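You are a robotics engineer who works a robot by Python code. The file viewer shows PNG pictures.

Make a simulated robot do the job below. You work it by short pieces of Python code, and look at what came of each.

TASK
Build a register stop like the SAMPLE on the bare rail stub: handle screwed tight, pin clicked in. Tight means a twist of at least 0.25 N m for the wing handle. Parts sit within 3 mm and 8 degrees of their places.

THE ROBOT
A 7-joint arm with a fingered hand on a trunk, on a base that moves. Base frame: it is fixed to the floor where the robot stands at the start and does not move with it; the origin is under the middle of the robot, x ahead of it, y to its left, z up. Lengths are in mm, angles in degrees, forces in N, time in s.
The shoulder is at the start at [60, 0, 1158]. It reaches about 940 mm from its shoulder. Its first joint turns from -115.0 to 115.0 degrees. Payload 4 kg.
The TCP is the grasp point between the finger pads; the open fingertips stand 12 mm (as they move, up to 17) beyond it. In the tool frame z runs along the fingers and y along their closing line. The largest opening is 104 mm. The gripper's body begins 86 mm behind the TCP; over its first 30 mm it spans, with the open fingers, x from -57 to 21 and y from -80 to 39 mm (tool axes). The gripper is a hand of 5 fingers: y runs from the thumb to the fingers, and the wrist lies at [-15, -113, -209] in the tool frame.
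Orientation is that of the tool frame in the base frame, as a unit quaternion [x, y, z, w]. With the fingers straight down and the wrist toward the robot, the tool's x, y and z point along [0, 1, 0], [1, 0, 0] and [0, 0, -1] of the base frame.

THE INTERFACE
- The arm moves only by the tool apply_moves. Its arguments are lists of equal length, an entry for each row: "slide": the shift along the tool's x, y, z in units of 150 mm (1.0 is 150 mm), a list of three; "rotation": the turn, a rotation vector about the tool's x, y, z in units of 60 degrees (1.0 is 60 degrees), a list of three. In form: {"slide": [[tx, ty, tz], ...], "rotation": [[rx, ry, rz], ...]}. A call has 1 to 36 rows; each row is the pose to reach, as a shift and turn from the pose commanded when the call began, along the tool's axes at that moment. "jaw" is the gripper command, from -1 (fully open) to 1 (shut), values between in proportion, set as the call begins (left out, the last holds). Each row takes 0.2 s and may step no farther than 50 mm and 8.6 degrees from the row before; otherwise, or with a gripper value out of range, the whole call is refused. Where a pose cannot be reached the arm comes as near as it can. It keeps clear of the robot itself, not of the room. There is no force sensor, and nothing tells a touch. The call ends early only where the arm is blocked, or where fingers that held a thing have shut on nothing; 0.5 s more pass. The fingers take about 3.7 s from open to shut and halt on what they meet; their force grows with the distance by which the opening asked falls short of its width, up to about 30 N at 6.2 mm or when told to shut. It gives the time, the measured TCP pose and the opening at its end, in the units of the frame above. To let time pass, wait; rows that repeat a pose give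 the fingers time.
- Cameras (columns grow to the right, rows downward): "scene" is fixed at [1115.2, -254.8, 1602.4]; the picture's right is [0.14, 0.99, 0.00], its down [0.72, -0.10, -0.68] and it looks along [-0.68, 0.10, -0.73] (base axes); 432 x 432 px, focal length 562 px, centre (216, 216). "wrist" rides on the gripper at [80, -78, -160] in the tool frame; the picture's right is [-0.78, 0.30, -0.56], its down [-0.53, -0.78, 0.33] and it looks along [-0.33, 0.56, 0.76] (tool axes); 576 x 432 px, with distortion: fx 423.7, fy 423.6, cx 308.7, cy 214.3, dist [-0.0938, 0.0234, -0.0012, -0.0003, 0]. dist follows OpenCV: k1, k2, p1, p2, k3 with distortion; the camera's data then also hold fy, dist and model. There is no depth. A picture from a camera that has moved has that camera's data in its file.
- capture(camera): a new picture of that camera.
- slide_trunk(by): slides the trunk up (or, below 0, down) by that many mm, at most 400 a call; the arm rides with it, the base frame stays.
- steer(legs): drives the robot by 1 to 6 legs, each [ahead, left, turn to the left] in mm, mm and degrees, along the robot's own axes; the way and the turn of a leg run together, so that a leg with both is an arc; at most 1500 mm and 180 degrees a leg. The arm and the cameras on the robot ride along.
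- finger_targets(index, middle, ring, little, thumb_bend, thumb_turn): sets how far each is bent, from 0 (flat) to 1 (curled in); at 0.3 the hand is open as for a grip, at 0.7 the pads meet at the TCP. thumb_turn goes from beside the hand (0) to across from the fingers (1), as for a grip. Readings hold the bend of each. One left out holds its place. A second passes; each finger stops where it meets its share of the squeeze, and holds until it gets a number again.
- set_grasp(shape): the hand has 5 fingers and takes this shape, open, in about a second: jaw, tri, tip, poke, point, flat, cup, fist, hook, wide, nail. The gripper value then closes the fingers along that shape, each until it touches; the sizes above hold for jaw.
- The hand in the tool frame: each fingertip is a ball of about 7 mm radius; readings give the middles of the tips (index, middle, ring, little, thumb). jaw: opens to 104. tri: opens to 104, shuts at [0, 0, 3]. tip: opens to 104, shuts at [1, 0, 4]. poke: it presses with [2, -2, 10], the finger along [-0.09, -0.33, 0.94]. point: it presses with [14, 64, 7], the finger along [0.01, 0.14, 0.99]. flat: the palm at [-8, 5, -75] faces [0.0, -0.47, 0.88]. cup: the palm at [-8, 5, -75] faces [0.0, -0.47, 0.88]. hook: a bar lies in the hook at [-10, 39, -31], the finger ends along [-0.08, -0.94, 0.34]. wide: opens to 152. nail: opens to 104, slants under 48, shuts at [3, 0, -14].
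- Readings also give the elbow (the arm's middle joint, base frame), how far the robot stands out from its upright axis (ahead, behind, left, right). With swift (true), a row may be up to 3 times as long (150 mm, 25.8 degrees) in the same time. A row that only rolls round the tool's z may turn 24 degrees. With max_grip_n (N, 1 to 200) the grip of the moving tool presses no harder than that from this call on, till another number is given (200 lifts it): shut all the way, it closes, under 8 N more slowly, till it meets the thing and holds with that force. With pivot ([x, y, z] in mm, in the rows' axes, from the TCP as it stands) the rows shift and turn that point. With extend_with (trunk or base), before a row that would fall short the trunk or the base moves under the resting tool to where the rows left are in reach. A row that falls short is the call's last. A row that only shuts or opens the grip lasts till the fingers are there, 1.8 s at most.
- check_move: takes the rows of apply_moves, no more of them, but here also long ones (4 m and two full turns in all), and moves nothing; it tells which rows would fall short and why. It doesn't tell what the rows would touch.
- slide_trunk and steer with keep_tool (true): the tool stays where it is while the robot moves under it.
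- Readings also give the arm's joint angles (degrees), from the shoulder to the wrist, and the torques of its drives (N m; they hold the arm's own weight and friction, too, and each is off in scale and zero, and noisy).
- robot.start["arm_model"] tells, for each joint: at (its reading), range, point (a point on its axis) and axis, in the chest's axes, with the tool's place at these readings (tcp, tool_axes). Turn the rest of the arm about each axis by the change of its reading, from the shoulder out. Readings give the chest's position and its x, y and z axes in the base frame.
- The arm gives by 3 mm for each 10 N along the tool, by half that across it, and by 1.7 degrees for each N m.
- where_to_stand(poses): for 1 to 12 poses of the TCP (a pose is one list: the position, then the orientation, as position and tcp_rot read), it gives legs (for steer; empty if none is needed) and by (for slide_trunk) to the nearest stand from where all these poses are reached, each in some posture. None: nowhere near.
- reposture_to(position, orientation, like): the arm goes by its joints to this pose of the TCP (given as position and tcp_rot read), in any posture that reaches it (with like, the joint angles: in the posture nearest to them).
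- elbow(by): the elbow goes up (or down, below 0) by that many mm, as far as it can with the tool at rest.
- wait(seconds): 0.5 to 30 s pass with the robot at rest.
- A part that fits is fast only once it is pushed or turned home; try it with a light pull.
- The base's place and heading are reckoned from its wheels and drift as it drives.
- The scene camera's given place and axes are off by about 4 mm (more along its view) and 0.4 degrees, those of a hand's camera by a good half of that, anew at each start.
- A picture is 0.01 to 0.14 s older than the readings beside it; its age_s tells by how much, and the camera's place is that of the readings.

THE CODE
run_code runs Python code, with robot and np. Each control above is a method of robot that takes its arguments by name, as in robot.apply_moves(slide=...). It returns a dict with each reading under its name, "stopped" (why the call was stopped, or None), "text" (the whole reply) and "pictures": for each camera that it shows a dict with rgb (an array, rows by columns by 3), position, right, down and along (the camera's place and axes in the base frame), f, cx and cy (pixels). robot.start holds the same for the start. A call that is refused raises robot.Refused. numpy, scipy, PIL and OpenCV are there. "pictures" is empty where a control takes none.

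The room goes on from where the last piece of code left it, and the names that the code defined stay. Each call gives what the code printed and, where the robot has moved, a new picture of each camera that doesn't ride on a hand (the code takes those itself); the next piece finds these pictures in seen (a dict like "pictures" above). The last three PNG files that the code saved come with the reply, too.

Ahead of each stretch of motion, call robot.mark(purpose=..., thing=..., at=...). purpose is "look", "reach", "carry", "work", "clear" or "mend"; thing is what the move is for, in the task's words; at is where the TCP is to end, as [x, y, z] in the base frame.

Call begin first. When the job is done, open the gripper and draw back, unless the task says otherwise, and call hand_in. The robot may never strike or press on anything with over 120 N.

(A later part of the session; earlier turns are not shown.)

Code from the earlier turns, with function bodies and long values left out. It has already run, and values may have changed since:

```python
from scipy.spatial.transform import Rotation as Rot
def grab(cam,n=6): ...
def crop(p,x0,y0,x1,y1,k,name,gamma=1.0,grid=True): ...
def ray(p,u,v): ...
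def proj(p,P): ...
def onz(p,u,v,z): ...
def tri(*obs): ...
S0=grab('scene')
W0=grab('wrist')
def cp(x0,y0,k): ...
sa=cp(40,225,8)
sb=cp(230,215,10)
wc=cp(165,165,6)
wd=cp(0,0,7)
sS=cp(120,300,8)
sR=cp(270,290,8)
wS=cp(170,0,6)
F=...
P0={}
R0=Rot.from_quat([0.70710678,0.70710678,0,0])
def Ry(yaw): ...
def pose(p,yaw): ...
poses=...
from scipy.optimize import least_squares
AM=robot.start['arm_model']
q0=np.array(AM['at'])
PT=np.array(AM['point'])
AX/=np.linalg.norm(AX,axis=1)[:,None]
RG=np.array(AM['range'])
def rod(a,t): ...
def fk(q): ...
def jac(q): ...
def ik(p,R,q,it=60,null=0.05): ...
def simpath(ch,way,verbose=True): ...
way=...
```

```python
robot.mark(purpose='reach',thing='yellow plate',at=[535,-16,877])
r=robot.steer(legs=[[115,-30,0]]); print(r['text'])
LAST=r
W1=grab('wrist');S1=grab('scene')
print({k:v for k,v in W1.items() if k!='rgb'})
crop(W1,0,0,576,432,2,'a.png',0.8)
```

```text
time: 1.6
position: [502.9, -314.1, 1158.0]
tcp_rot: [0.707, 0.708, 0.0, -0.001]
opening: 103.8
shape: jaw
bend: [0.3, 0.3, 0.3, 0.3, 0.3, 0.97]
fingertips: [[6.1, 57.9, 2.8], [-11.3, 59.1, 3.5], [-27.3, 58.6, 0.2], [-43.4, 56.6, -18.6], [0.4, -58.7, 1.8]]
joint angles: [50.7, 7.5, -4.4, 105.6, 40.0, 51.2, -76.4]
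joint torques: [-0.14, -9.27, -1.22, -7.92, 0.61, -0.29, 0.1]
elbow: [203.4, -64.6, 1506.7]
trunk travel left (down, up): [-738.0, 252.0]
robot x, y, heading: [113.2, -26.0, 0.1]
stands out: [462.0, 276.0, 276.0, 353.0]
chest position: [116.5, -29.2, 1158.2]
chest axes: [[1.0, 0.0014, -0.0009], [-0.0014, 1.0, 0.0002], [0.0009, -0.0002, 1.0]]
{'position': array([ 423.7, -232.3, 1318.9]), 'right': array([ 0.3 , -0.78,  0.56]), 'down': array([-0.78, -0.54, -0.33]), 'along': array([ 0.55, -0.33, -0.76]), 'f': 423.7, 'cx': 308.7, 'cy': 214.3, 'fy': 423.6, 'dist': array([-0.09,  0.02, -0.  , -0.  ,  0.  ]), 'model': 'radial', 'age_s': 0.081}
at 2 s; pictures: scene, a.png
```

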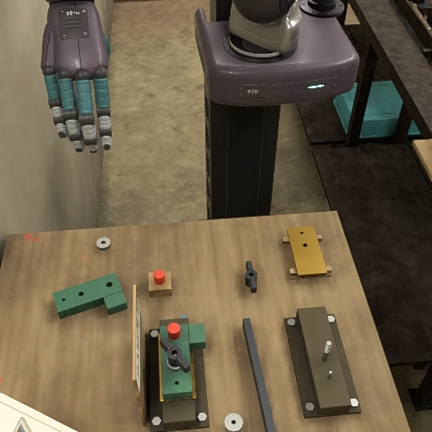

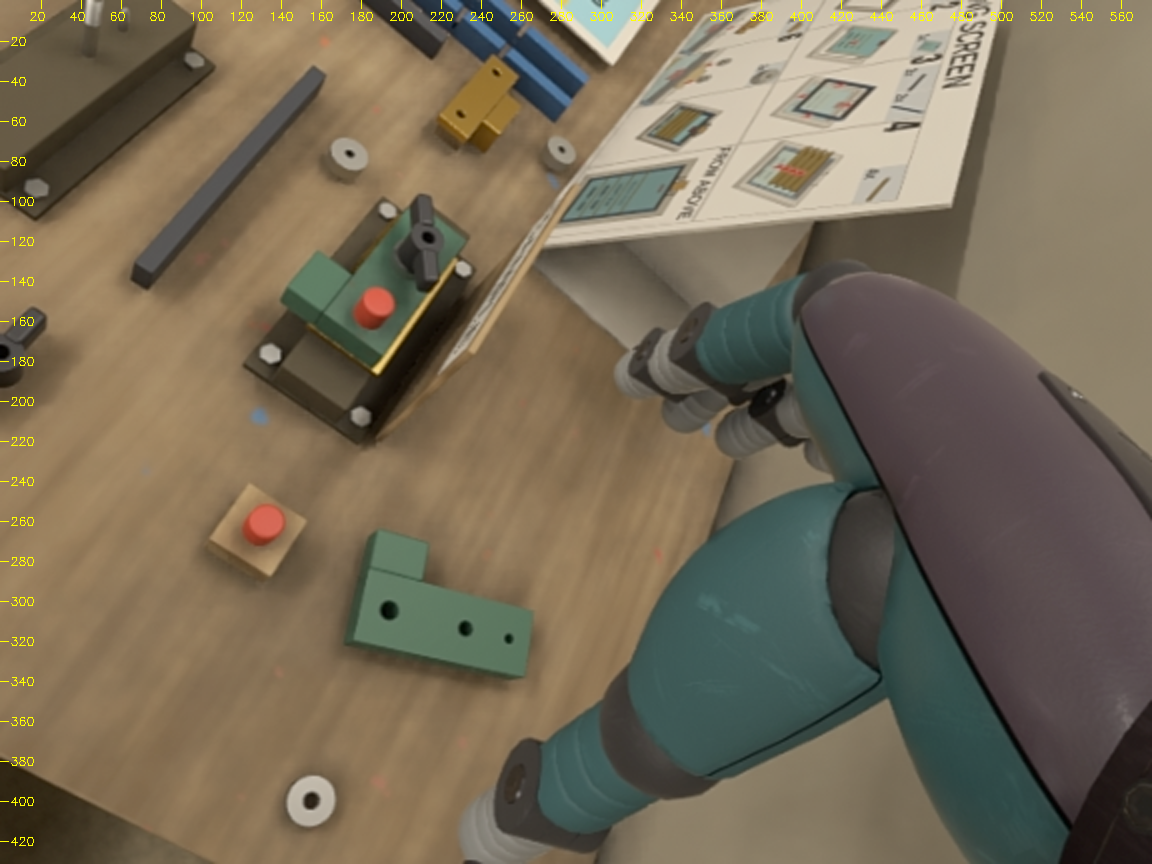

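```python
CMD=dict(p=np.array([502.3,-314.6,1158.0]),R=Ry(0))
LOG=[]
def jawv(w): return float(np.clip(1-2*w/104,-1,1))
def show(r,full=False):
    Rm=Rot.from_quat(r['tcp_rot']); e=(Rm*R0.inv()).as_euler('ZYX',degrees=True)
    print('t',r['time'],'stop',r['stopped'],'pos',r['position'],'cmd',CMD['p'],'ypr',e,'cmdyaw %.1f'%cyaw(),'open',r['opening'])
    if full: print('  q',r['joint angles'],'tau',r['joint torques'],'\n  tips',r['fingertips'],r['bend'],'chest',r['chest position'])
def cyaw(): return (CMD['R']*R0.inv()).as_euler('ZYX',degrees=True)[0]
def rows_of(poses):
    Ri=CMD['R'].inv(); sl=[];ro=[];prev=np.zeros(3)
    for p,R in poses:
        sl.append([float(x) for x in Ri.apply(np.array(p)-CMD['p'])/150]); v=(Ri*R).as_rotvec(); n=np.linalg.norm(v)
        if n>1e-6:
            v2=v*(1-2*np.pi/n)
            if np.linalg.norm(v2-prev)<np.linalg.norm(v-prev): v=v2
        prev=v; ro.append([float(x) for x in np.degrees(v)/60])
    return sl,ro
def run(poses,check=False,full=True,**kw):
    global LAST
    sl,ro=rows_of(poses)
    if check:
        print(robot.check_move(slide=sl,rotation=ro)['text']); return
    r=robot.apply_moves(slide=sl,rotation=ro,**kw); LAST=r
    CMD['p']=np.array(poses[-1][0],float); CMD['R']=poses[-1][1]
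    LOG.append((dict(CMD),{k:v for k,v in r.items() if k!='pictures'}))
    show(r,full)
    if r['stopped']: print(r['text'])
    return r
def path(way,step=35,astep=8,start=None,ease=True):
    """way: list of (xyz,yaw); rounded polyline, eased at both ends"""
    pts=[np.r_[CMD['p'],cyaw()] if start is None else np.r_[start[0],start[1]]]+[np.r_[np.array(p,float),y] for p,y in way]
    pts=np.array(pts); seg=np.array([max(np.linalg.norm(b[:3]-a[:3])/step,abs(b[3]-a[3])/astep,1e-6) for a,b in zip(pts[:-1],pts[1:])]); s=np.r_[0,np.cumsum(seg)]
    n=int(np.ceil(s[-1]+(1.0 if ease and s[-1]>1.5 else 0))); n=max(n,1)
    w=np.ones(n)
    if ease and n>2: w[0]=w[-1]=0.5
    t=np.cumsum(w)/w.sum()*s[-1]
    out=np.stack([np.interp(t,s,pts[:,i]) for i in range(4)],1)
    return [(o[:3],Ry(o[3])) for o in out]
VIEWS={}
def look(name,scene=False):
    p=grab('wrist'); p['cmd']=dict(CMD); p['read']={k:v for k,v in LAST.items() if k not in('pictures','text')}; VIEWS[name]=p; return p
W0['cmd']=dict(p=np.array([387.0,-284.9,1158.1]),R=Ry(0)); W1['cmd']=dict(CMD); VIEWS['W0']=W0; VIEWS['W1']=W1
run(path([((519,-165,1060),44),((535,-15,945),87),((535,-15,877),87)]),check=True)
r=robot.set_grasp(shape='tri'); print(r['fingertips'],r['opening'])
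r=run(path([((519,-165,1060),44)]),jaw=jawv(68))
W2=look('W2'); crop(W2,0,0,576,432,2,'a.png',0.8); print(list(r['pictures']))
```

```text
every row is in reach
fingertips at the last pose, as now bent (base frame): [[530.0, 45.0, 875.0], [547.0, 45.0, 874.0], [564.0, 44.0, 878.0], [578.0, 41.0, 897.0], [530.0, -73.0, 876.0]]
[[9.2, 58.6, 2.8], [-8.5, 59.1, 4.3], [-24.9, -7.0, -49.6], [-37.4, -8.8, -54.9], [0.4, -58.7, 1.8]] 102.2
t 5.4 stop None pos [516.5, -164.7, 1061.3] cmd [ 519. -165. 1060.] ypr [44.1   0.3   0.12] cmdyaw 44.0 open 67.2
  q [44.9, 14.1, 5.8, 116.4, 44.9, 54.5, -111.9] tau [-0.43, -10.04, -0.66, -6.23, 0.57, 0.29, 0.09] 
  tips [[9.3, 41.3, 4.9], [-7.4, 41.1, 4.2], [-25.7, -7.3, -55.2], [-35.2, -8.3, -62.0], [0.3, -41.8, 2.7]] [0.44, 0.44, 0.95, 0.96, 0.44, 0.99] chest [116.6, -29.0, 1158.2]
[]
at 5 s; pictures: scene, a.png
```

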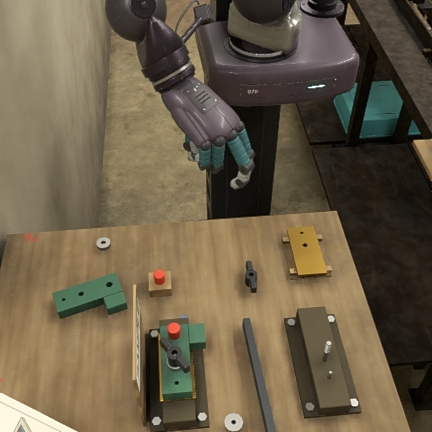

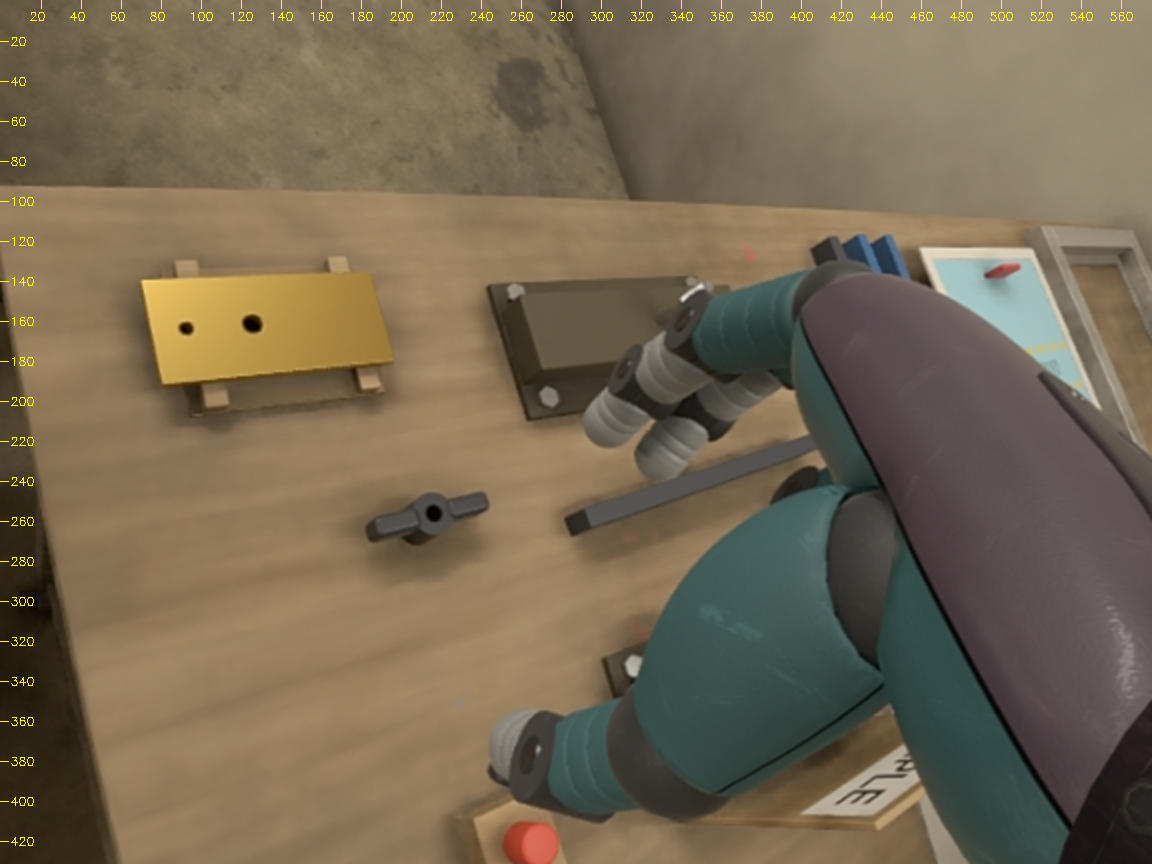

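```python
r=run(path([((531,-45,965),79),((535,-15,920),87)]))
W3=look('W3'); crop(W3,0,0,576,432,2,'a.png',0.8)
crop(W2,60,110,300,290,5,'b.png',0.8)
for n in ('W0','W1','W2','W3'):
    p=VIEWS[n]; c=p['cmd']; Ri=c['R'].inv()
    print(n,Ri.apply(p['position']-c['p']),Ri.apply([p['right'],p['down'],p['along']]).round(4).tolist())
```

```text
t 7.4 stop None pos [532.0, -13.3, 921.2] cmd [535. -15. 920.] ypr [87.14  0.    0.  ] cmdyaw 87.0 open 67.2
  q [30.5, 38.4, 18.1, 114.4, 37.5, 43.7, -133.3] tau [0.06, -12.87, 1.03, -3.54, 0.49, 0.37, 0.03] 
  tips [[9.3, 41.3, 4.9], [-7.4, 41.1, 4.2], [-25.7, -7.3, -55.2], [-35.2, -8.3, -62.0], [0.3, -41.8, 2.7]] [0.44, 0.44, 0.95, 0.97, 0.44, 0.99] chest [116.6, -28.4, 1157.8]
W0 [  80.6  -76.9 -160.2] [[-0.7763, 0.2968, -0.5562], [-0.5347, -0.7774, 0.3313], [-0.3341, 0.5546, 0.7621]]
W1 [  82.3  -78.6 -160.9] [[-0.7755, 0.2986, -0.5562], [-0.536, -0.777, 0.3301], [-0.3337, 0.5542, 0.7626]]
W2 [  82.17  -77.6  -159.6 ] [[-0.7757, 0.3008, -0.5549], [-0.5364, -0.7776, 0.3281], [-0.3327, 0.5521, 0.7645]]
W3 [  82.69  -76.93 -161.8 ] [[-0.7753, 0.2982, -0.5568], [-0.5366, -0.7761, 0.3314], [-0.3334, 0.5557, 0.7616]]
at 7 s; pictures: scene, a.png, b.png
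```

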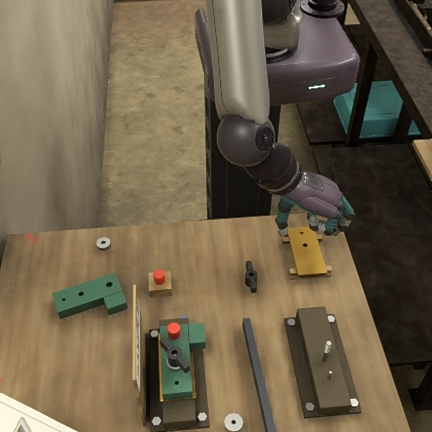

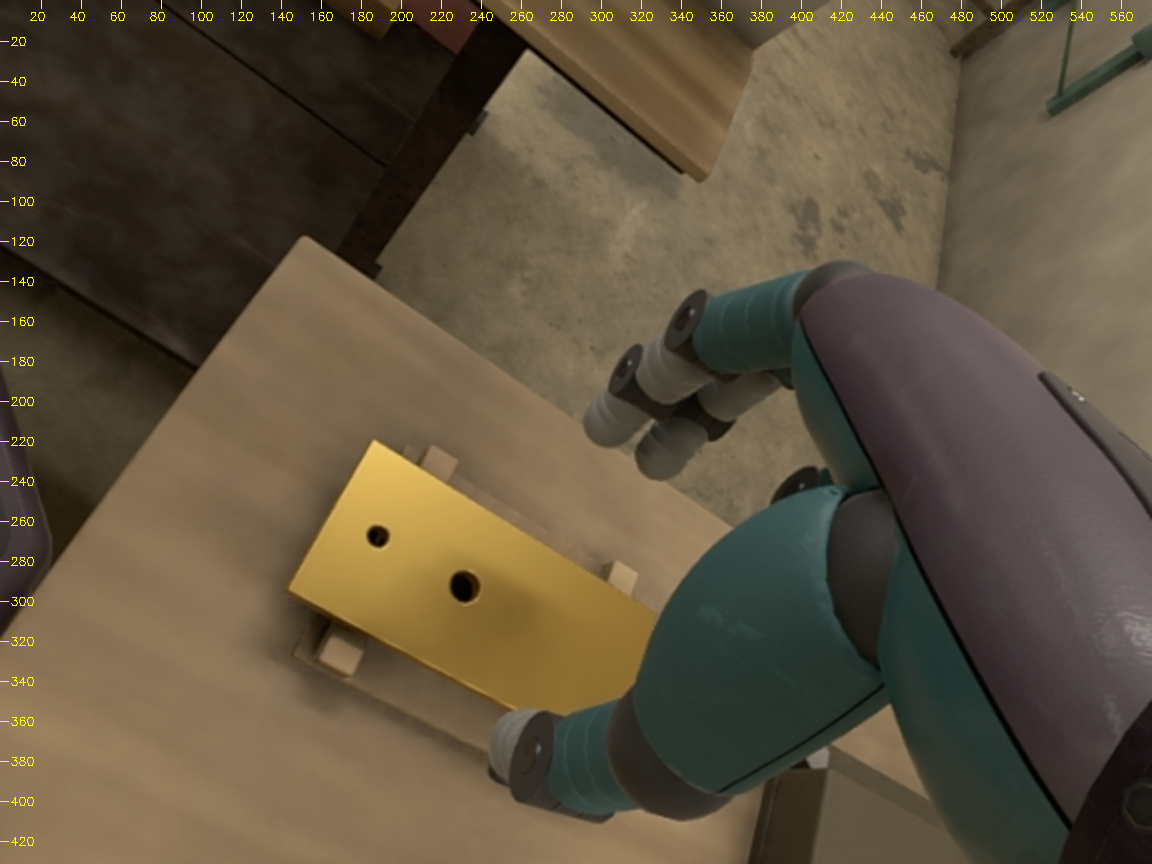

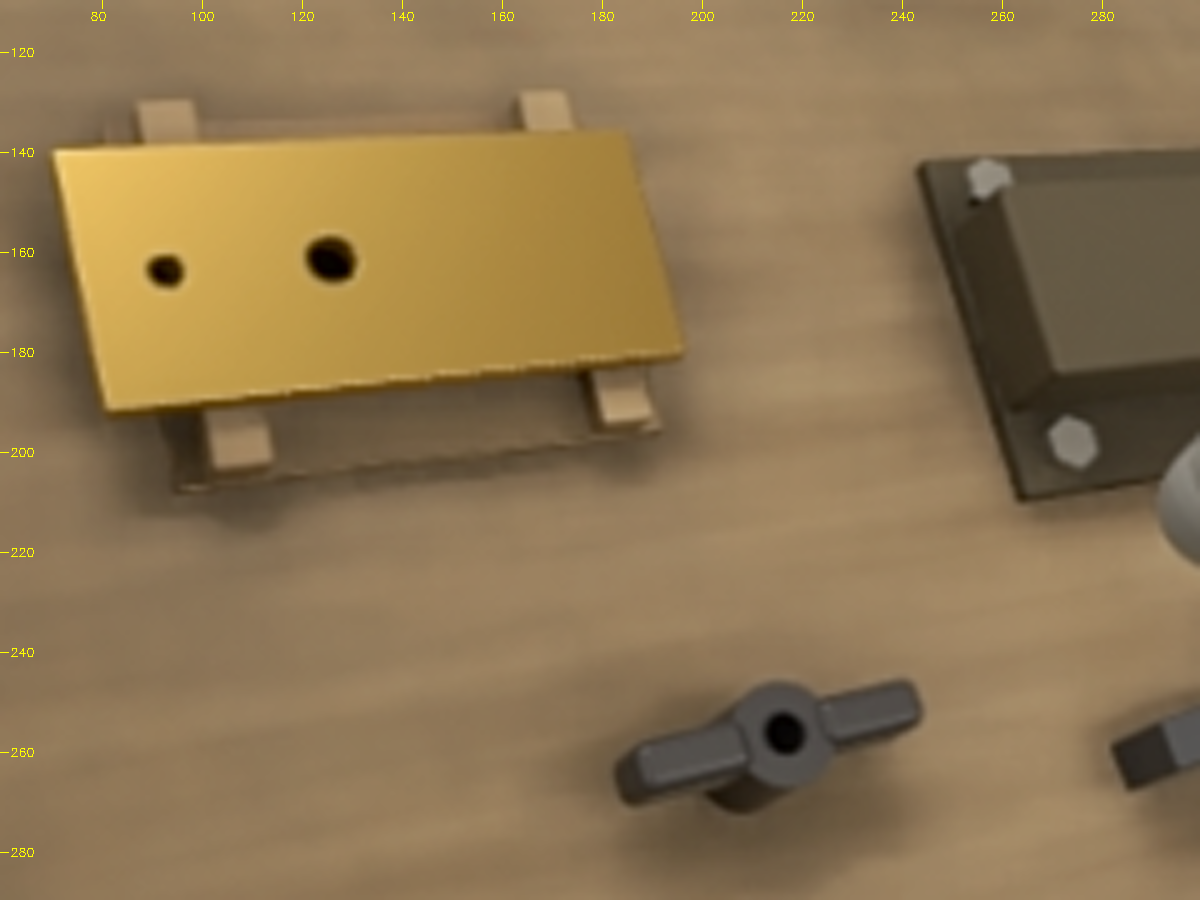

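```python
crop(W3,135,210,335,370,6,'a.png',0.8)
crop(W1,95,230,275,420,6,'b.png',0.8)
crop(W1,0,0,250,230,5,'c.png',0.8)
```

```text
at 7 s; pictures: a.png, b.png, c.png
```

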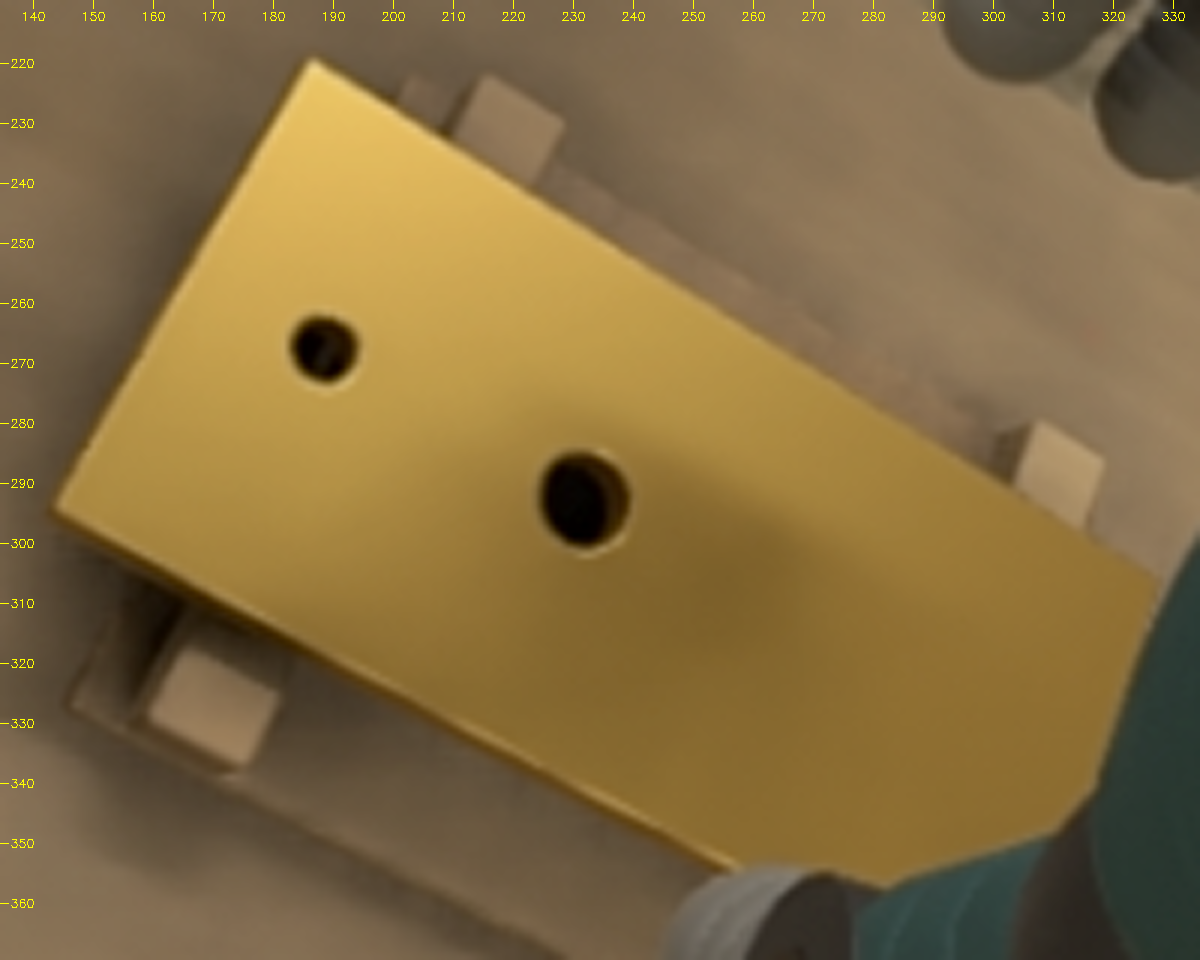

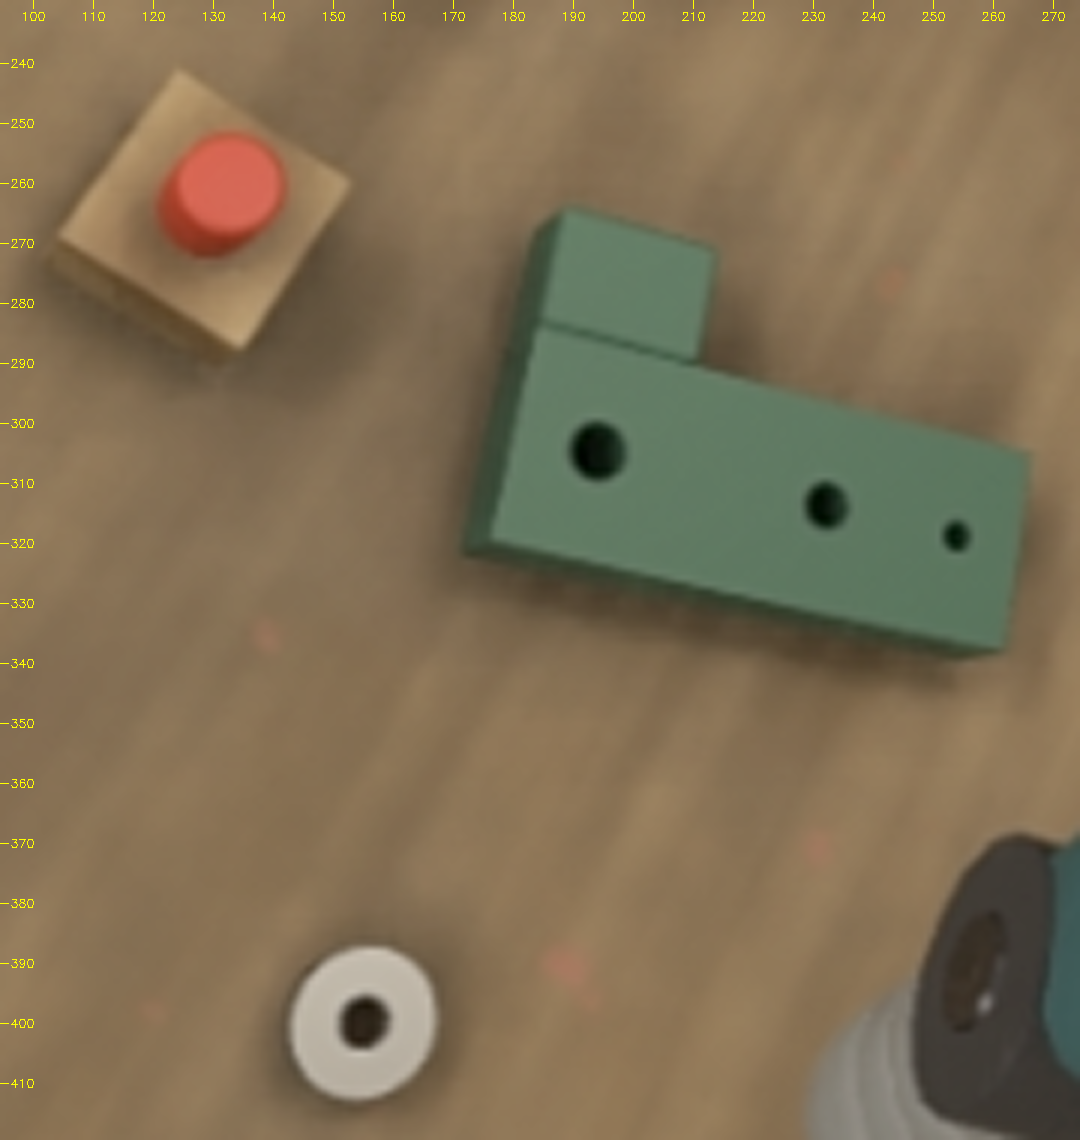

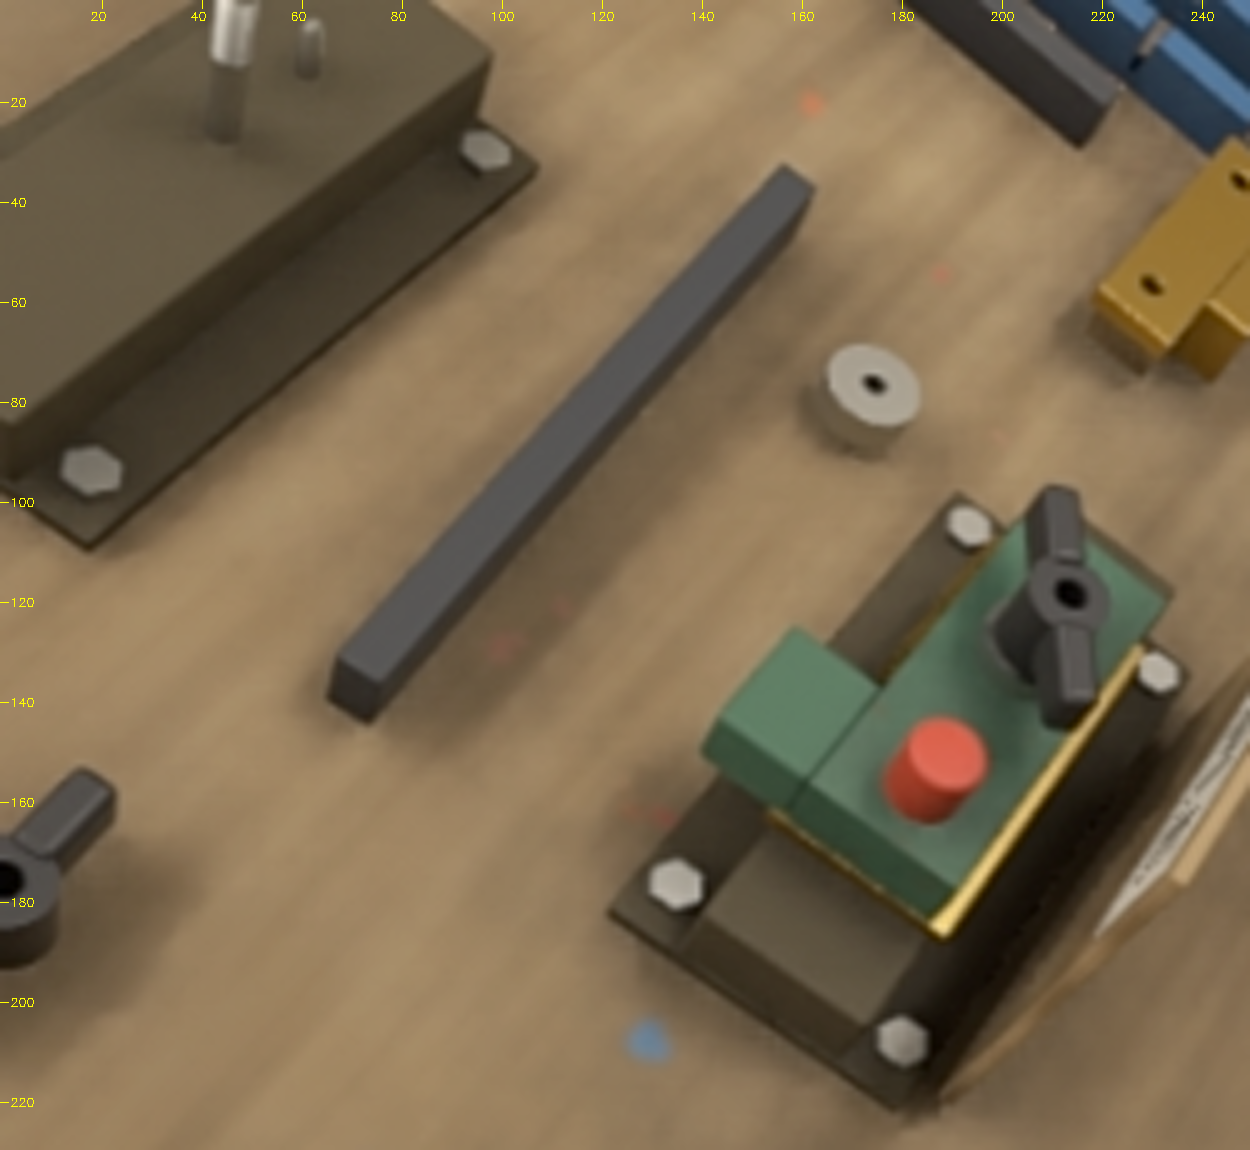

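```python
VIEWS['S']=S0
OBS={}
def add(view,conv,**kw):
    for k,q in kw.items(): OBS.setdefault(k,{})[view]=conv(*q)
for k,(a,b) in F.items(): OBS[k]={'S':a,'W0':b}
add('S',sb,p_c1=(570,130),p_c2=(838,111),p_c3=(971,578),p_small=(716,178),p_big=(750,300),tray1=(601,640),bar1=(528,221))
add('S',sR,bolt3=(319,932),bolt4=(674,899),rail_c4=(402,945),dowel=(485,657))
add('S',sa,red3=(191,416))
add('W0',wc,red3=(713,778)); add('W0',wS,S_b4=(180,750))
add('W1',cp(95,230,6),washer=(364,1022),g_big=(598,451),g_mid=(826,505),g_small=(956,536),g_c1=(490,540),g_c2=(1005,650),g_c3=(1031,455),g_c4=(566,206),g_c5=(718,249),pin_top=(231,184),pb1=(241,349),pb2=(59,236),pb3=(178,67),pb4=(352,182),red1=(567,967),red2=(266,636),red3=(819,848))
add('W1',cp(0,0,5),bolt1=(92,470),bolt3=(486,151),rail_c4=(493,55),rail_c1=(11,423),base_c=(89,545),spacer=(874,384),S_pin=(947,755),S_handle=(1070,594),S_b1=(902,1041),S_b2=(1158,672),S_b3=(969,525),S_b4=(676,884),S_g4=(722,715),S_g5=(797,627),blue=(649,1042),dowel=(313,25))
add('W2',cp(60,110,5),p_c1=(106,411),p_c2=(53,151),p_c3=(626,131),plate_c=(683,354),p_small=(165,271),p_big=(331,259),handle=(785,733),bolt1=(1073,442),bolt2=(989,178),rail_c1=(1058,373),rail_c2=(1001,186),base_c=(1022,498),tray1=(661,431),tray2=(176,491),bar1=(214,470),bar2=(137,102),bar3=(567,91))
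add('W3',cp(135,210,6),p_c1=(53,508),p_c2=(313,57),p_small=(324,349),p_big=(584,500),tray2=(68,704),bar1=(147,715),bar2=(486,74),bar3=(1105,461))
MOUNT=np.array([80.,-78,-160]); RC=np.array([[-0.7757,0.2985,-0.5560],[-0.5360,-0.7770,0.3302],[-0.3335,0.5542,0.7627]]) # rows right, down, along in tool
u_,s_,v_=np.linalg.svd(RC); RC=u_@v_
def camadj(p,dpose,dmount=None):
    q={k:v for k,v in p.items()}; A=np.array([p['right'],p['down'],p['along']]); u,s,v=np.linalg.svd(A);A=u@v
    pos=np.array(p['position'],float)
    if dmount is None:
        A=Rot.from_rotvec(np.radians(dpose[3:])).apply(A); pos=pos+dpose[:3]
    else:
        Rt=A.T@RC; tcp=pos-Rt@MOUNT
        Rt=Rot.from_rotvec(np.radians(dpose[3:])).as_matrix()@Rt; tcp=tcp+dpose[:3]
        A=Rot.from_rotvec(np.radians(dmount[3:])).apply(RC)@Rt.T; pos=tcp+Rt@(MOUNT+dmount[:3]); q['tcp']=tcp;q['Rt']=Rt
    q['position']=pos;q['right'],q['down'],q['along']=A; return q
def toolcam(dm):
    q={k:W0[k] for k in('f','fy','cx','cy','dist')}; q['position']=MOUNT+dm[:3]; q['right'],q['down'],q['along']=Rot.from_rotvec(np.radians(dm[3:])).apply(RC); return q
LEVELS=[['blue','red1','red2','red3'],['g_big','g_mid','g_small','g_c1','g_c2','g_c3','g_c4','g_c5'],['p_c1','p_c2','p_c3','plate_c','p_small','p_big'],['bolt1','bolt2','bolt3','bolt4','S_b1','S_b2','S_b3','S_b4'],['rail_c1','rail_c2','rail_c3','rail_c4']]
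PTS={};CAM={}
def BA(verbose=True):
    global DM
    names=[k for k in OBS if len(OBS[k])>=2]; vs=sorted({v for k in names for v in OBS[k]}-{'S'})
    P=np.array([tri(*[(CAM.get(v,VIEWS[v]),*uv) for v,uv in OBS[k].items()])[0] for k in names])
    idx={v:[i for i,k in enumerate(names) if v in OBS[k]] for v in vs+['S']}; uv={v:np.array([OBS[names[i]][v] for i in idx[v]]) for v in idx}
    def cams(x):
        C={'S':camadj(VIEWS['S'],x[:6])}
        for j,v in enumerate(vs): C[v]=camadj(VIEWS[v],x[12+6*j:18+6*j],x[6:12])
        return C
    n0=12+6*len(vs)
    def f(x):
        P=x[n0:].reshape(-1,3);C=cams(x); r=[x[:3]/5,x[3:6]/0.4,x[6:9]/2,x[9:12]/0.25]
        for j,v in enumerate(vs):
            d=x[12+6*j:18+6*j]; r+=[d[:3]/(np.array([3,3,.8]) if v=='W0' else 0.8),d[3:]/(np.array([.12,.12,.4]) if v=='W0' else 0.12)]
        for v in idx: r.append(((proj(C[v],P[idx[v]])-uv[v])/0.35).ravel())
        for L in LEVELS:
            z=np.array([P[names.index(k),2] for k in L if k in names]); r.append((z-z.mean())/0.3)
        return np.concatenate(r)
    sol=least_squares(f,np.r_[np.zeros(n0),P.ravel()],loss='soft_l1',f_scale=2); x=sol.x; CAM.update(cams(x)); P=x[n0:].reshape(-1,3); DM=x[6:12]
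    print('scene',x[:6],'mount',x[6:12])
    for j,v in enumerate(vs): print(v,x[12+6*j:18+6*j],'tcp-cmd',CAM[v]['tcp']-VIEWS[v]['cmd']['p'],'rms %.2f'%np.sqrt(np.mean((proj(CAM[v],P[idx[v]])-uv[v])**2)))
    for i,k in enumerate(names):
        PTS[k]=P[i]
        if verbose is True or (verbose and k in verbose): print(k,P[i],len(OBS[k]),'%.2f'%max(np.linalg.norm(proj(CAM[v],P[i])[0]-OBS[k][v]) for v in OBS[k]))
BA()
print(proj(toolcam(DM),LAST['fingertips'])*2)
```

```text
scene [-0.04  4.86 -2.23 -0.13 -0.   -0.22] mount [-1.51 -2.78 -0.35  0.07 -0.12 -0.03]
W0 [-1.95  0.24  0.36  0.    0.02 -0.04] tcp-cmd [-0.78  0.77  0.63] rms 0.17
W1 [-0.15 -0.04 -0.73  0.01  0.01  0.04] tcp-cmd [-0.76  2.22  0.19] rms 0.12
W2 [ 0.04  0.11  0.82  0.02 -0.04 -0.02] tcp-cmd [-1.56  1.75  0.16] rms 0.16
W3 [ 0.25 -0.2  -0.38 -0.01 -0.02  0.01] tcp-cmd [-2.36  1.33  1.58] rms 0.08
washer [ 458.09 -353.23  855.42] 3 0.09
g_big [ 559.62 -343.15  867.73] 3 0.26
g_mid [ 571.43 -387.43  867.73] 3 0.23
g_small [ 578.49 -414.49  867.69] 3 0.16
g_c1 [ 536.36 -332.91  867.56] 3 0.25
g_c2 [ 563.31 -432.99  867.56] 3 0.13
g_c3 [ 600.82 -422.68  867.71] 3 0.26
g_c4 [ 597.22 -317.11  867.49] 3 0.30
g_c5 [ 605.27 -346.78  867.47] 3 0.32
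pin_top [ 563.85 -262.11  885.2 ] 3 0.17
pb1 [ 545.15 -279.    867.81] 3 0.22
pb2 [ 546.91 -243.68  867.29] 3 0.18
pb3 [ 582.84 -245.43  867.93] 3 0.44
pb4 [ 580.84 -280.99  867.42] 3 0.10
handle [ 575.09 -114.33  870.59] 3 0.23
plate_c [582.74 -37.99 864.48] 3 0.38
rail_c1 [655.37 -58.2  877.13] 4 0.26
rail_c2 [657.85 -16.38 877.18] 3 0.36
bolt1 [665.89 -68.8  859.36] 4 0.25
bolt2 [668.96  -6.27 859.27] 3 0.28
base_c [653.65 -76.92 852.48] 4 0.38
S_pin [ 688.14 -248.53  920.84] 3 0.19
S_handle [ 734.07 -251.04  933.89] 3 0.23
S_b1 [ 655.11 -278.05  859.29] 3 0.31
S_b2 [ 790.37 -285.1   859.31] 3 0.11
S_b3 [ 793.68 -223.17  859.34] 3 0.22
S_g4 [ 675.44 -205.18  902.28] 3 0.63
S_g5 [ 705.75 -206.8   902.88] 3 0.23
spacer [ 809.39 -183.09  864.65] 3 0.11
blue [ 626.01 -230.64  848.61] 3 0.41
red1 [ 480.51 -384.3   848.31] 3 0.49
red2 [ 508.33 -309.6   848.37] 3 0.23
p_c1 [480.23 -32.53 864.62] 3 0.15
p_c2 [482.88  15.26 864.62] 3 0.47
p_c3 [586.2    9.52 864.6 ] 2 0.21
p_small [495.27  -9.34 864.69] 3 0.27
p_big [523.23 -10.81 864.69] 3 0.31
tray1 [579.77 -48.49 851.28] 2 0.54
bar1 [495.63 -43.62 859.38] 3 0.42
bolt3 [801.18 -75.81 859.29] 2 0.10
rail_c4 [812.76 -66.74 877.  ] 2 0.17
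dowel [772.69 -43.4  894.09] 2 0.13
red3 [ 518.29 -420.    848.47] 3 0.22
S_b4 [ 658.13 -216.23  859.33] 2 0.13
tray2 [490.68 -43.74 851.06] 2 0.08
bar2 [497.66  21.37 867.42] 2 0.02
bar3 [580.85  23.18 856.19] 2 0.01
[[609.75 414.95]
 [660.59 449.22]
 [854.3  607.67]
 [915.88 629.42]
 [526.85 744.62]]
at 7 s; pictures: none, as the robot has not moved
```

```python
robot.mark(purpose='reach',thing='yellow plate',at=[533,-11.3,865.7])
r=run(path([((535.2,-12.7,885),87),((535.2,-12.7,864.5),87)],step=16))
W4=look('W4'); crop(W4,100,100,400,400,4,'a.png',0.8)
```

```text
t 8.8 stop None pos [533.9, -10.4, 865.8] cmd [535.2 -12.7 864.5] ypr [87.02  0.    0.  ] cmdyaw 87.0 open 67.2
  q [31.1, 47.9, 19.1, 112.9, 38.3, 36.7, -138.0] tau [0.13, -13.88, 1.23, -2.98, 0.33, 0.41, 0.02] 
  tips [[9.3, 41.3, 4.9], [-7.4, 41.1, 4.2], [-25.7, -7.3, -55.2], [-35.2, -8.3, -62.0], [0.3, -41.8, 2.7]] [0.44, 0.44, 0.95, 0.97, 0.44, 0.99] chest [116.7, -28.5, 1157.8]
at 9 s; pictures: scene, a.png
```

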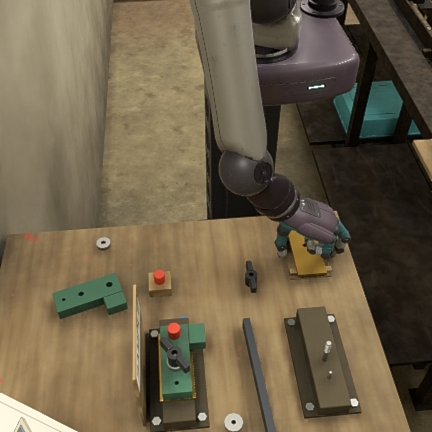

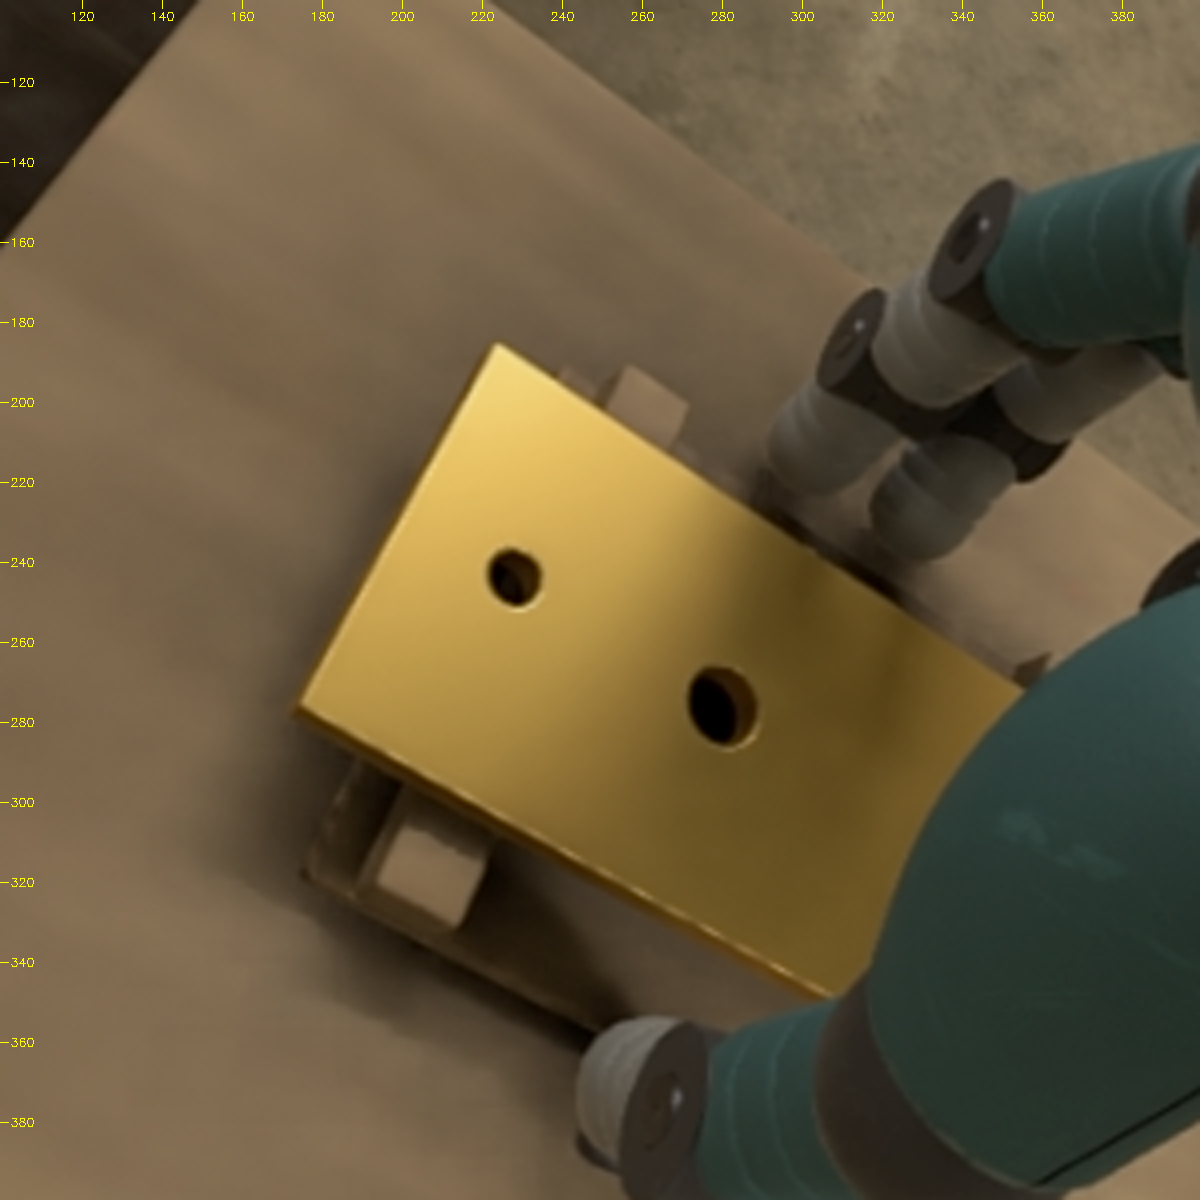

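```python
OBS.pop('bar2');OBS.pop('bar3')
add('W4',cp(100,100,4),p_c1=(299,706),p_c2=(497,342),p_small=(515,578),p_big=(723,706),tray2=(305,873),bar1=(375,880))
BA(['p_small','p_big','p_c1','p_c2'])
def intool(v,P): return (np.array(P)-CAM[v]['tcp'])@CAM[v]['Rt']
print(intool('W4',[PTS[k] for k in ['p_small','p_big','p_c1','p_c2']]))
def hold(n=1): return [(CMD['p'],CMD['R'])]*n
r=run(hold(1),jaw=1,max_grip_n=14)
W5=look('W5'); crop(W5,100,100,400,400,4,'a.png',0.8)
```

```text
scene [ 1.65  4.55 -1.45 -0.13 -0.03 -0.23] mount [-1.8  -2.69 -0.23  0.09 -0.11 -0.03]
W0 [-2.22  0.23  0.35 -0.    0.01 -0.05] tcp-cmd [-1.05  0.76  0.62] rms 0.17
W1 [-0.1  -0.12 -0.78  0.    0.    0.03] tcp-cmd [-0.7   2.14  0.14] rms 0.12
W2 [-0.12  0.12  0.68  0.02 -0.02 -0.01] tcp-cmd [-1.72  1.76  0.01] rms 0.17
W3 [-0.01 -0.19 -0.86 -0.01 -0.01 -0.  ] tcp-cmd [-2.62  1.35  1.1 ] rms 0.13
W4 [ 0.34  0.06  0.57 -0.    0.01  0.01] tcp-cmd [-2.4   2.14  0.6 ] rms 0.10
p_c1 [480.4  -32.29 862.95] 4 0.18
p_c2 [482.98  15.73 862.93] 4 0.47
p_small [495.5   -8.96 863.03] 4 0.28
p_big [523.59 -10.49 863.04] 4 0.36
[[ 37.33  -0.44   2.05]
 [  9.2   -0.43   2.06]
 [ 51.14 -24.55   2.07]
 [ 51.18  23.53   2.2 ]]
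t 10.6 stop None pos [533.2, -9.7, 865.0] cmd [535.2 -12.7 864.5] ypr [87.14 -0.23  0.01] cmdyaw 87.0 open 47.0
  q [31.2, 48.0, 19.2, 112.9, 38.4, 36.8, -138.1] tau [1.1, -14.16, -0.24, -3.32, 0.04, -0.22, -0.01] 
  tips [[8.6, 30.7, 3.7], [-8.8, 34.2, 4.2], [-24.5, -6.9, -60.2], [-36.5, -7.4, -66.4], [-0.2, -28.2, 2.7]] [0.52, 0.49, 0.98, 0.99, 0.53, 1.0] chest [116.7, -28.1, 1157.8]
at 11 s; pictures: scene, a.png
```

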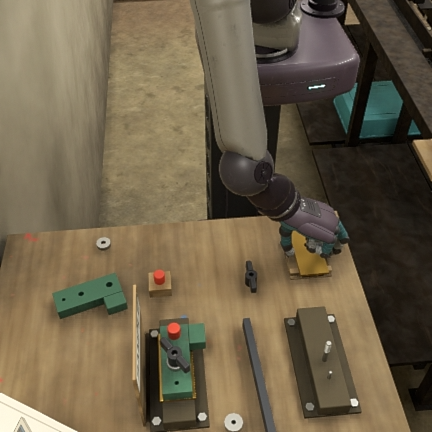

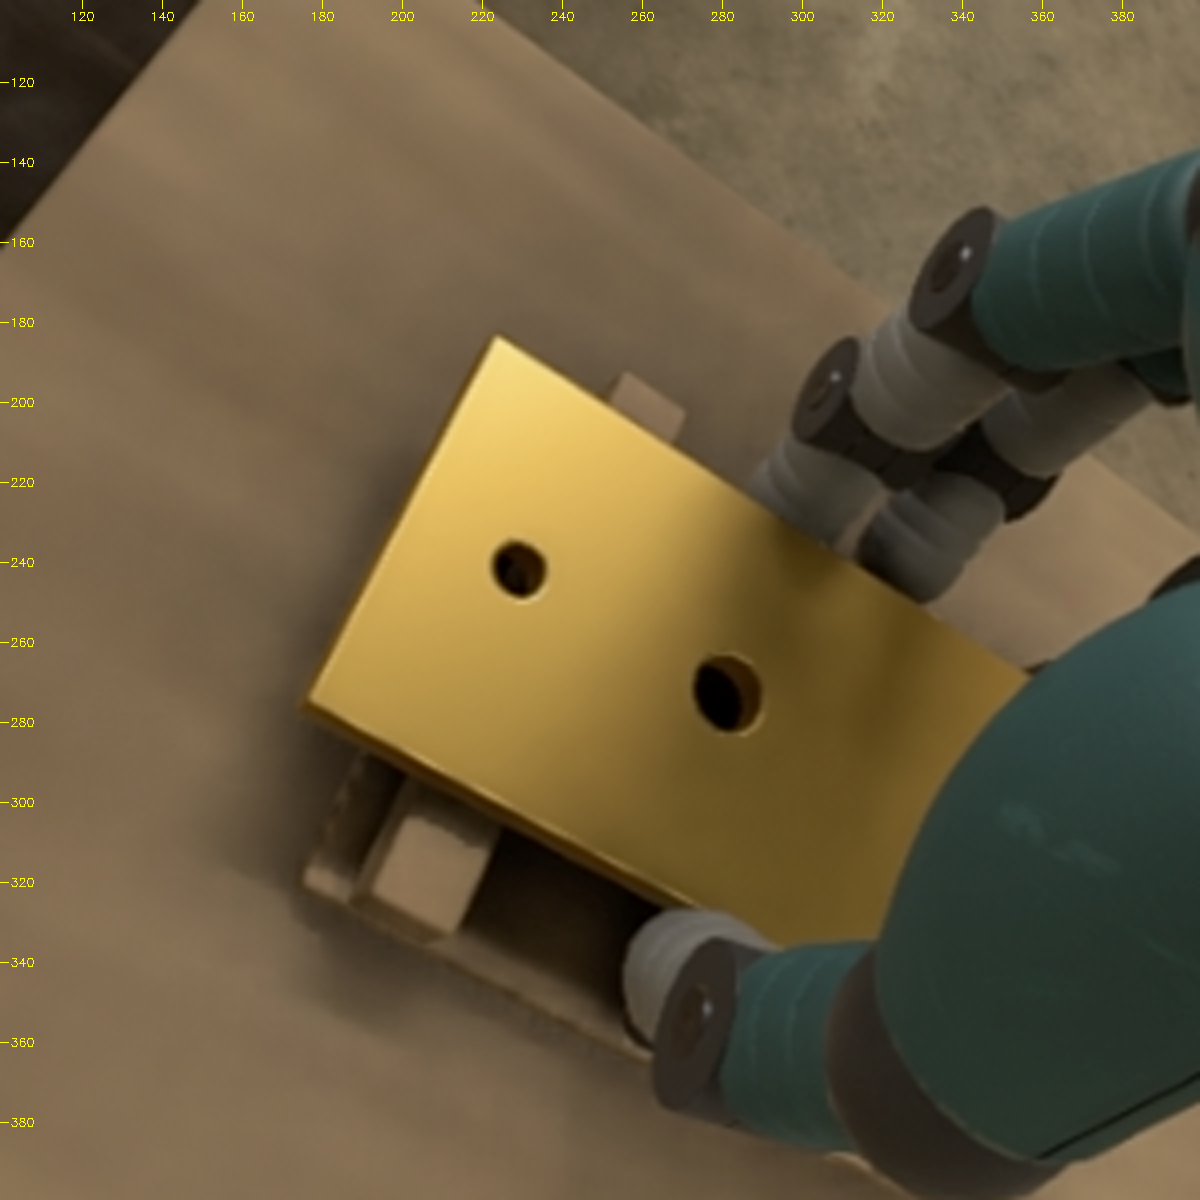

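```python
robot.mark(purpose='carry',thing='yellow plate',at=[736,-42,882])
p=CMD['p'].copy()
r=run([(p+[0,0,d],CMD['R']) for d in (3,10,22,40)])
W6=look('W6'); crop(W6,100,100,400,400,4,'a.png',0.8)
run(path([((570,-18,965),55),((720,-42,965),-78),((738,-44,945),-93)]),check=True)
```

```text
t 12.0 stop None pos [532.0, -11.6, 905.6] cmd [535.2 -12.7 904.5] ypr [87.02  0.    0.  ] cmdyaw 87.0 open 42.6
  q [30.0, 40.8, 17.9, 114.2, 38.4, 41.8, -134.9] tau [-0.49, -13.97, 0.86, -3.83, 0.41, 0.74, 0.15] 
  tips [[8.9, 29.4, 4.1], [-9.3, 30.7, 4.4], [-26.1, -5.2, -63.6], [-35.7, -6.2, -70.3], [-0.2, -28.2, 2.7]] [0.53, 0.53, 1.0, 1.0, 0.54, 1.0] chest [116.8, -28.4, 1157.7]
every row is in reach
fingertips at the last pose, as now bent (base frame): [[743.0, -72.0, 942.0], [725.0, -72.0, 942.0], [711.0, -36.0, 1010.0], [700.0, -34.0, 1016.0], [737.0, -13.0, 943.0]]
at 12 s; pictures: scene, a.png
```

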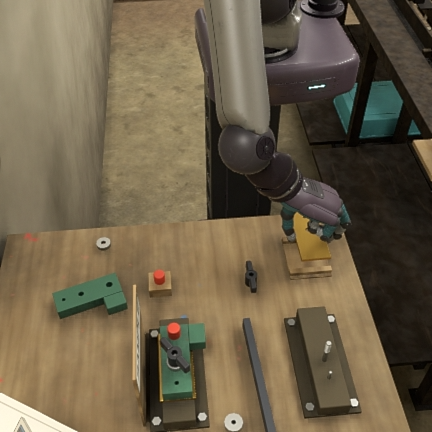

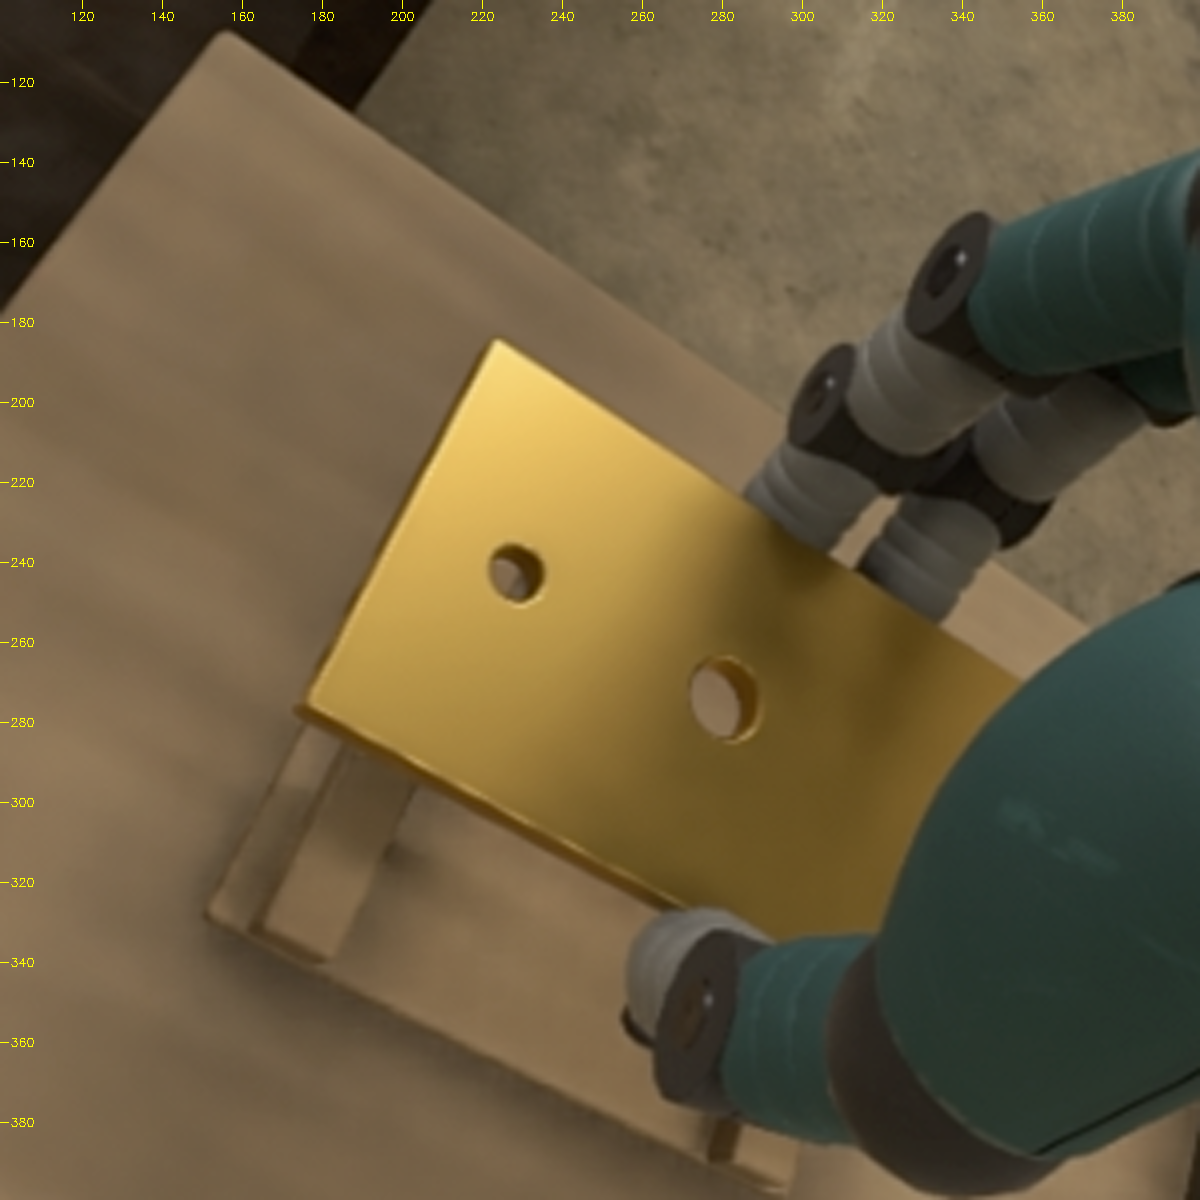

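```python
r=run(path([((555,-16,955),55),((670,-36,955),-80)]))
W7=look('W7'); crop(W7,0,0,576,432,2,'a.png',0.8); crop(W7,60,100,300,340,5,'b.png',0.7)
```

```text
t 16.9 stop None pos [668.1, -33.8, 955.2] cmd [670. -36. 955.] ypr [-79.79  -0.09  -0.24] cmdyaw -80.0 open 42.5
  q [-39.4, 47.4, -37.2, 96.2, 165.0, -45.3, -77.4] tau [0.08, -15.46, -4.97, -5.44, -0.74, -0.37, 0.14] 
  tips [[8.9, 29.4, 4.1], [-9.3, 30.7, 4.4], [-26.1, -5.2, -63.6], [-35.7, -6.2, -70.3], [-0.2, -28.2, 2.7]] [0.53, 0.53, 1.0, 1.0, 0.54, 1.0] chest [117.8, -27.2, 1159.2]
at 17 s; pictures: scene, a.png, b.png
```

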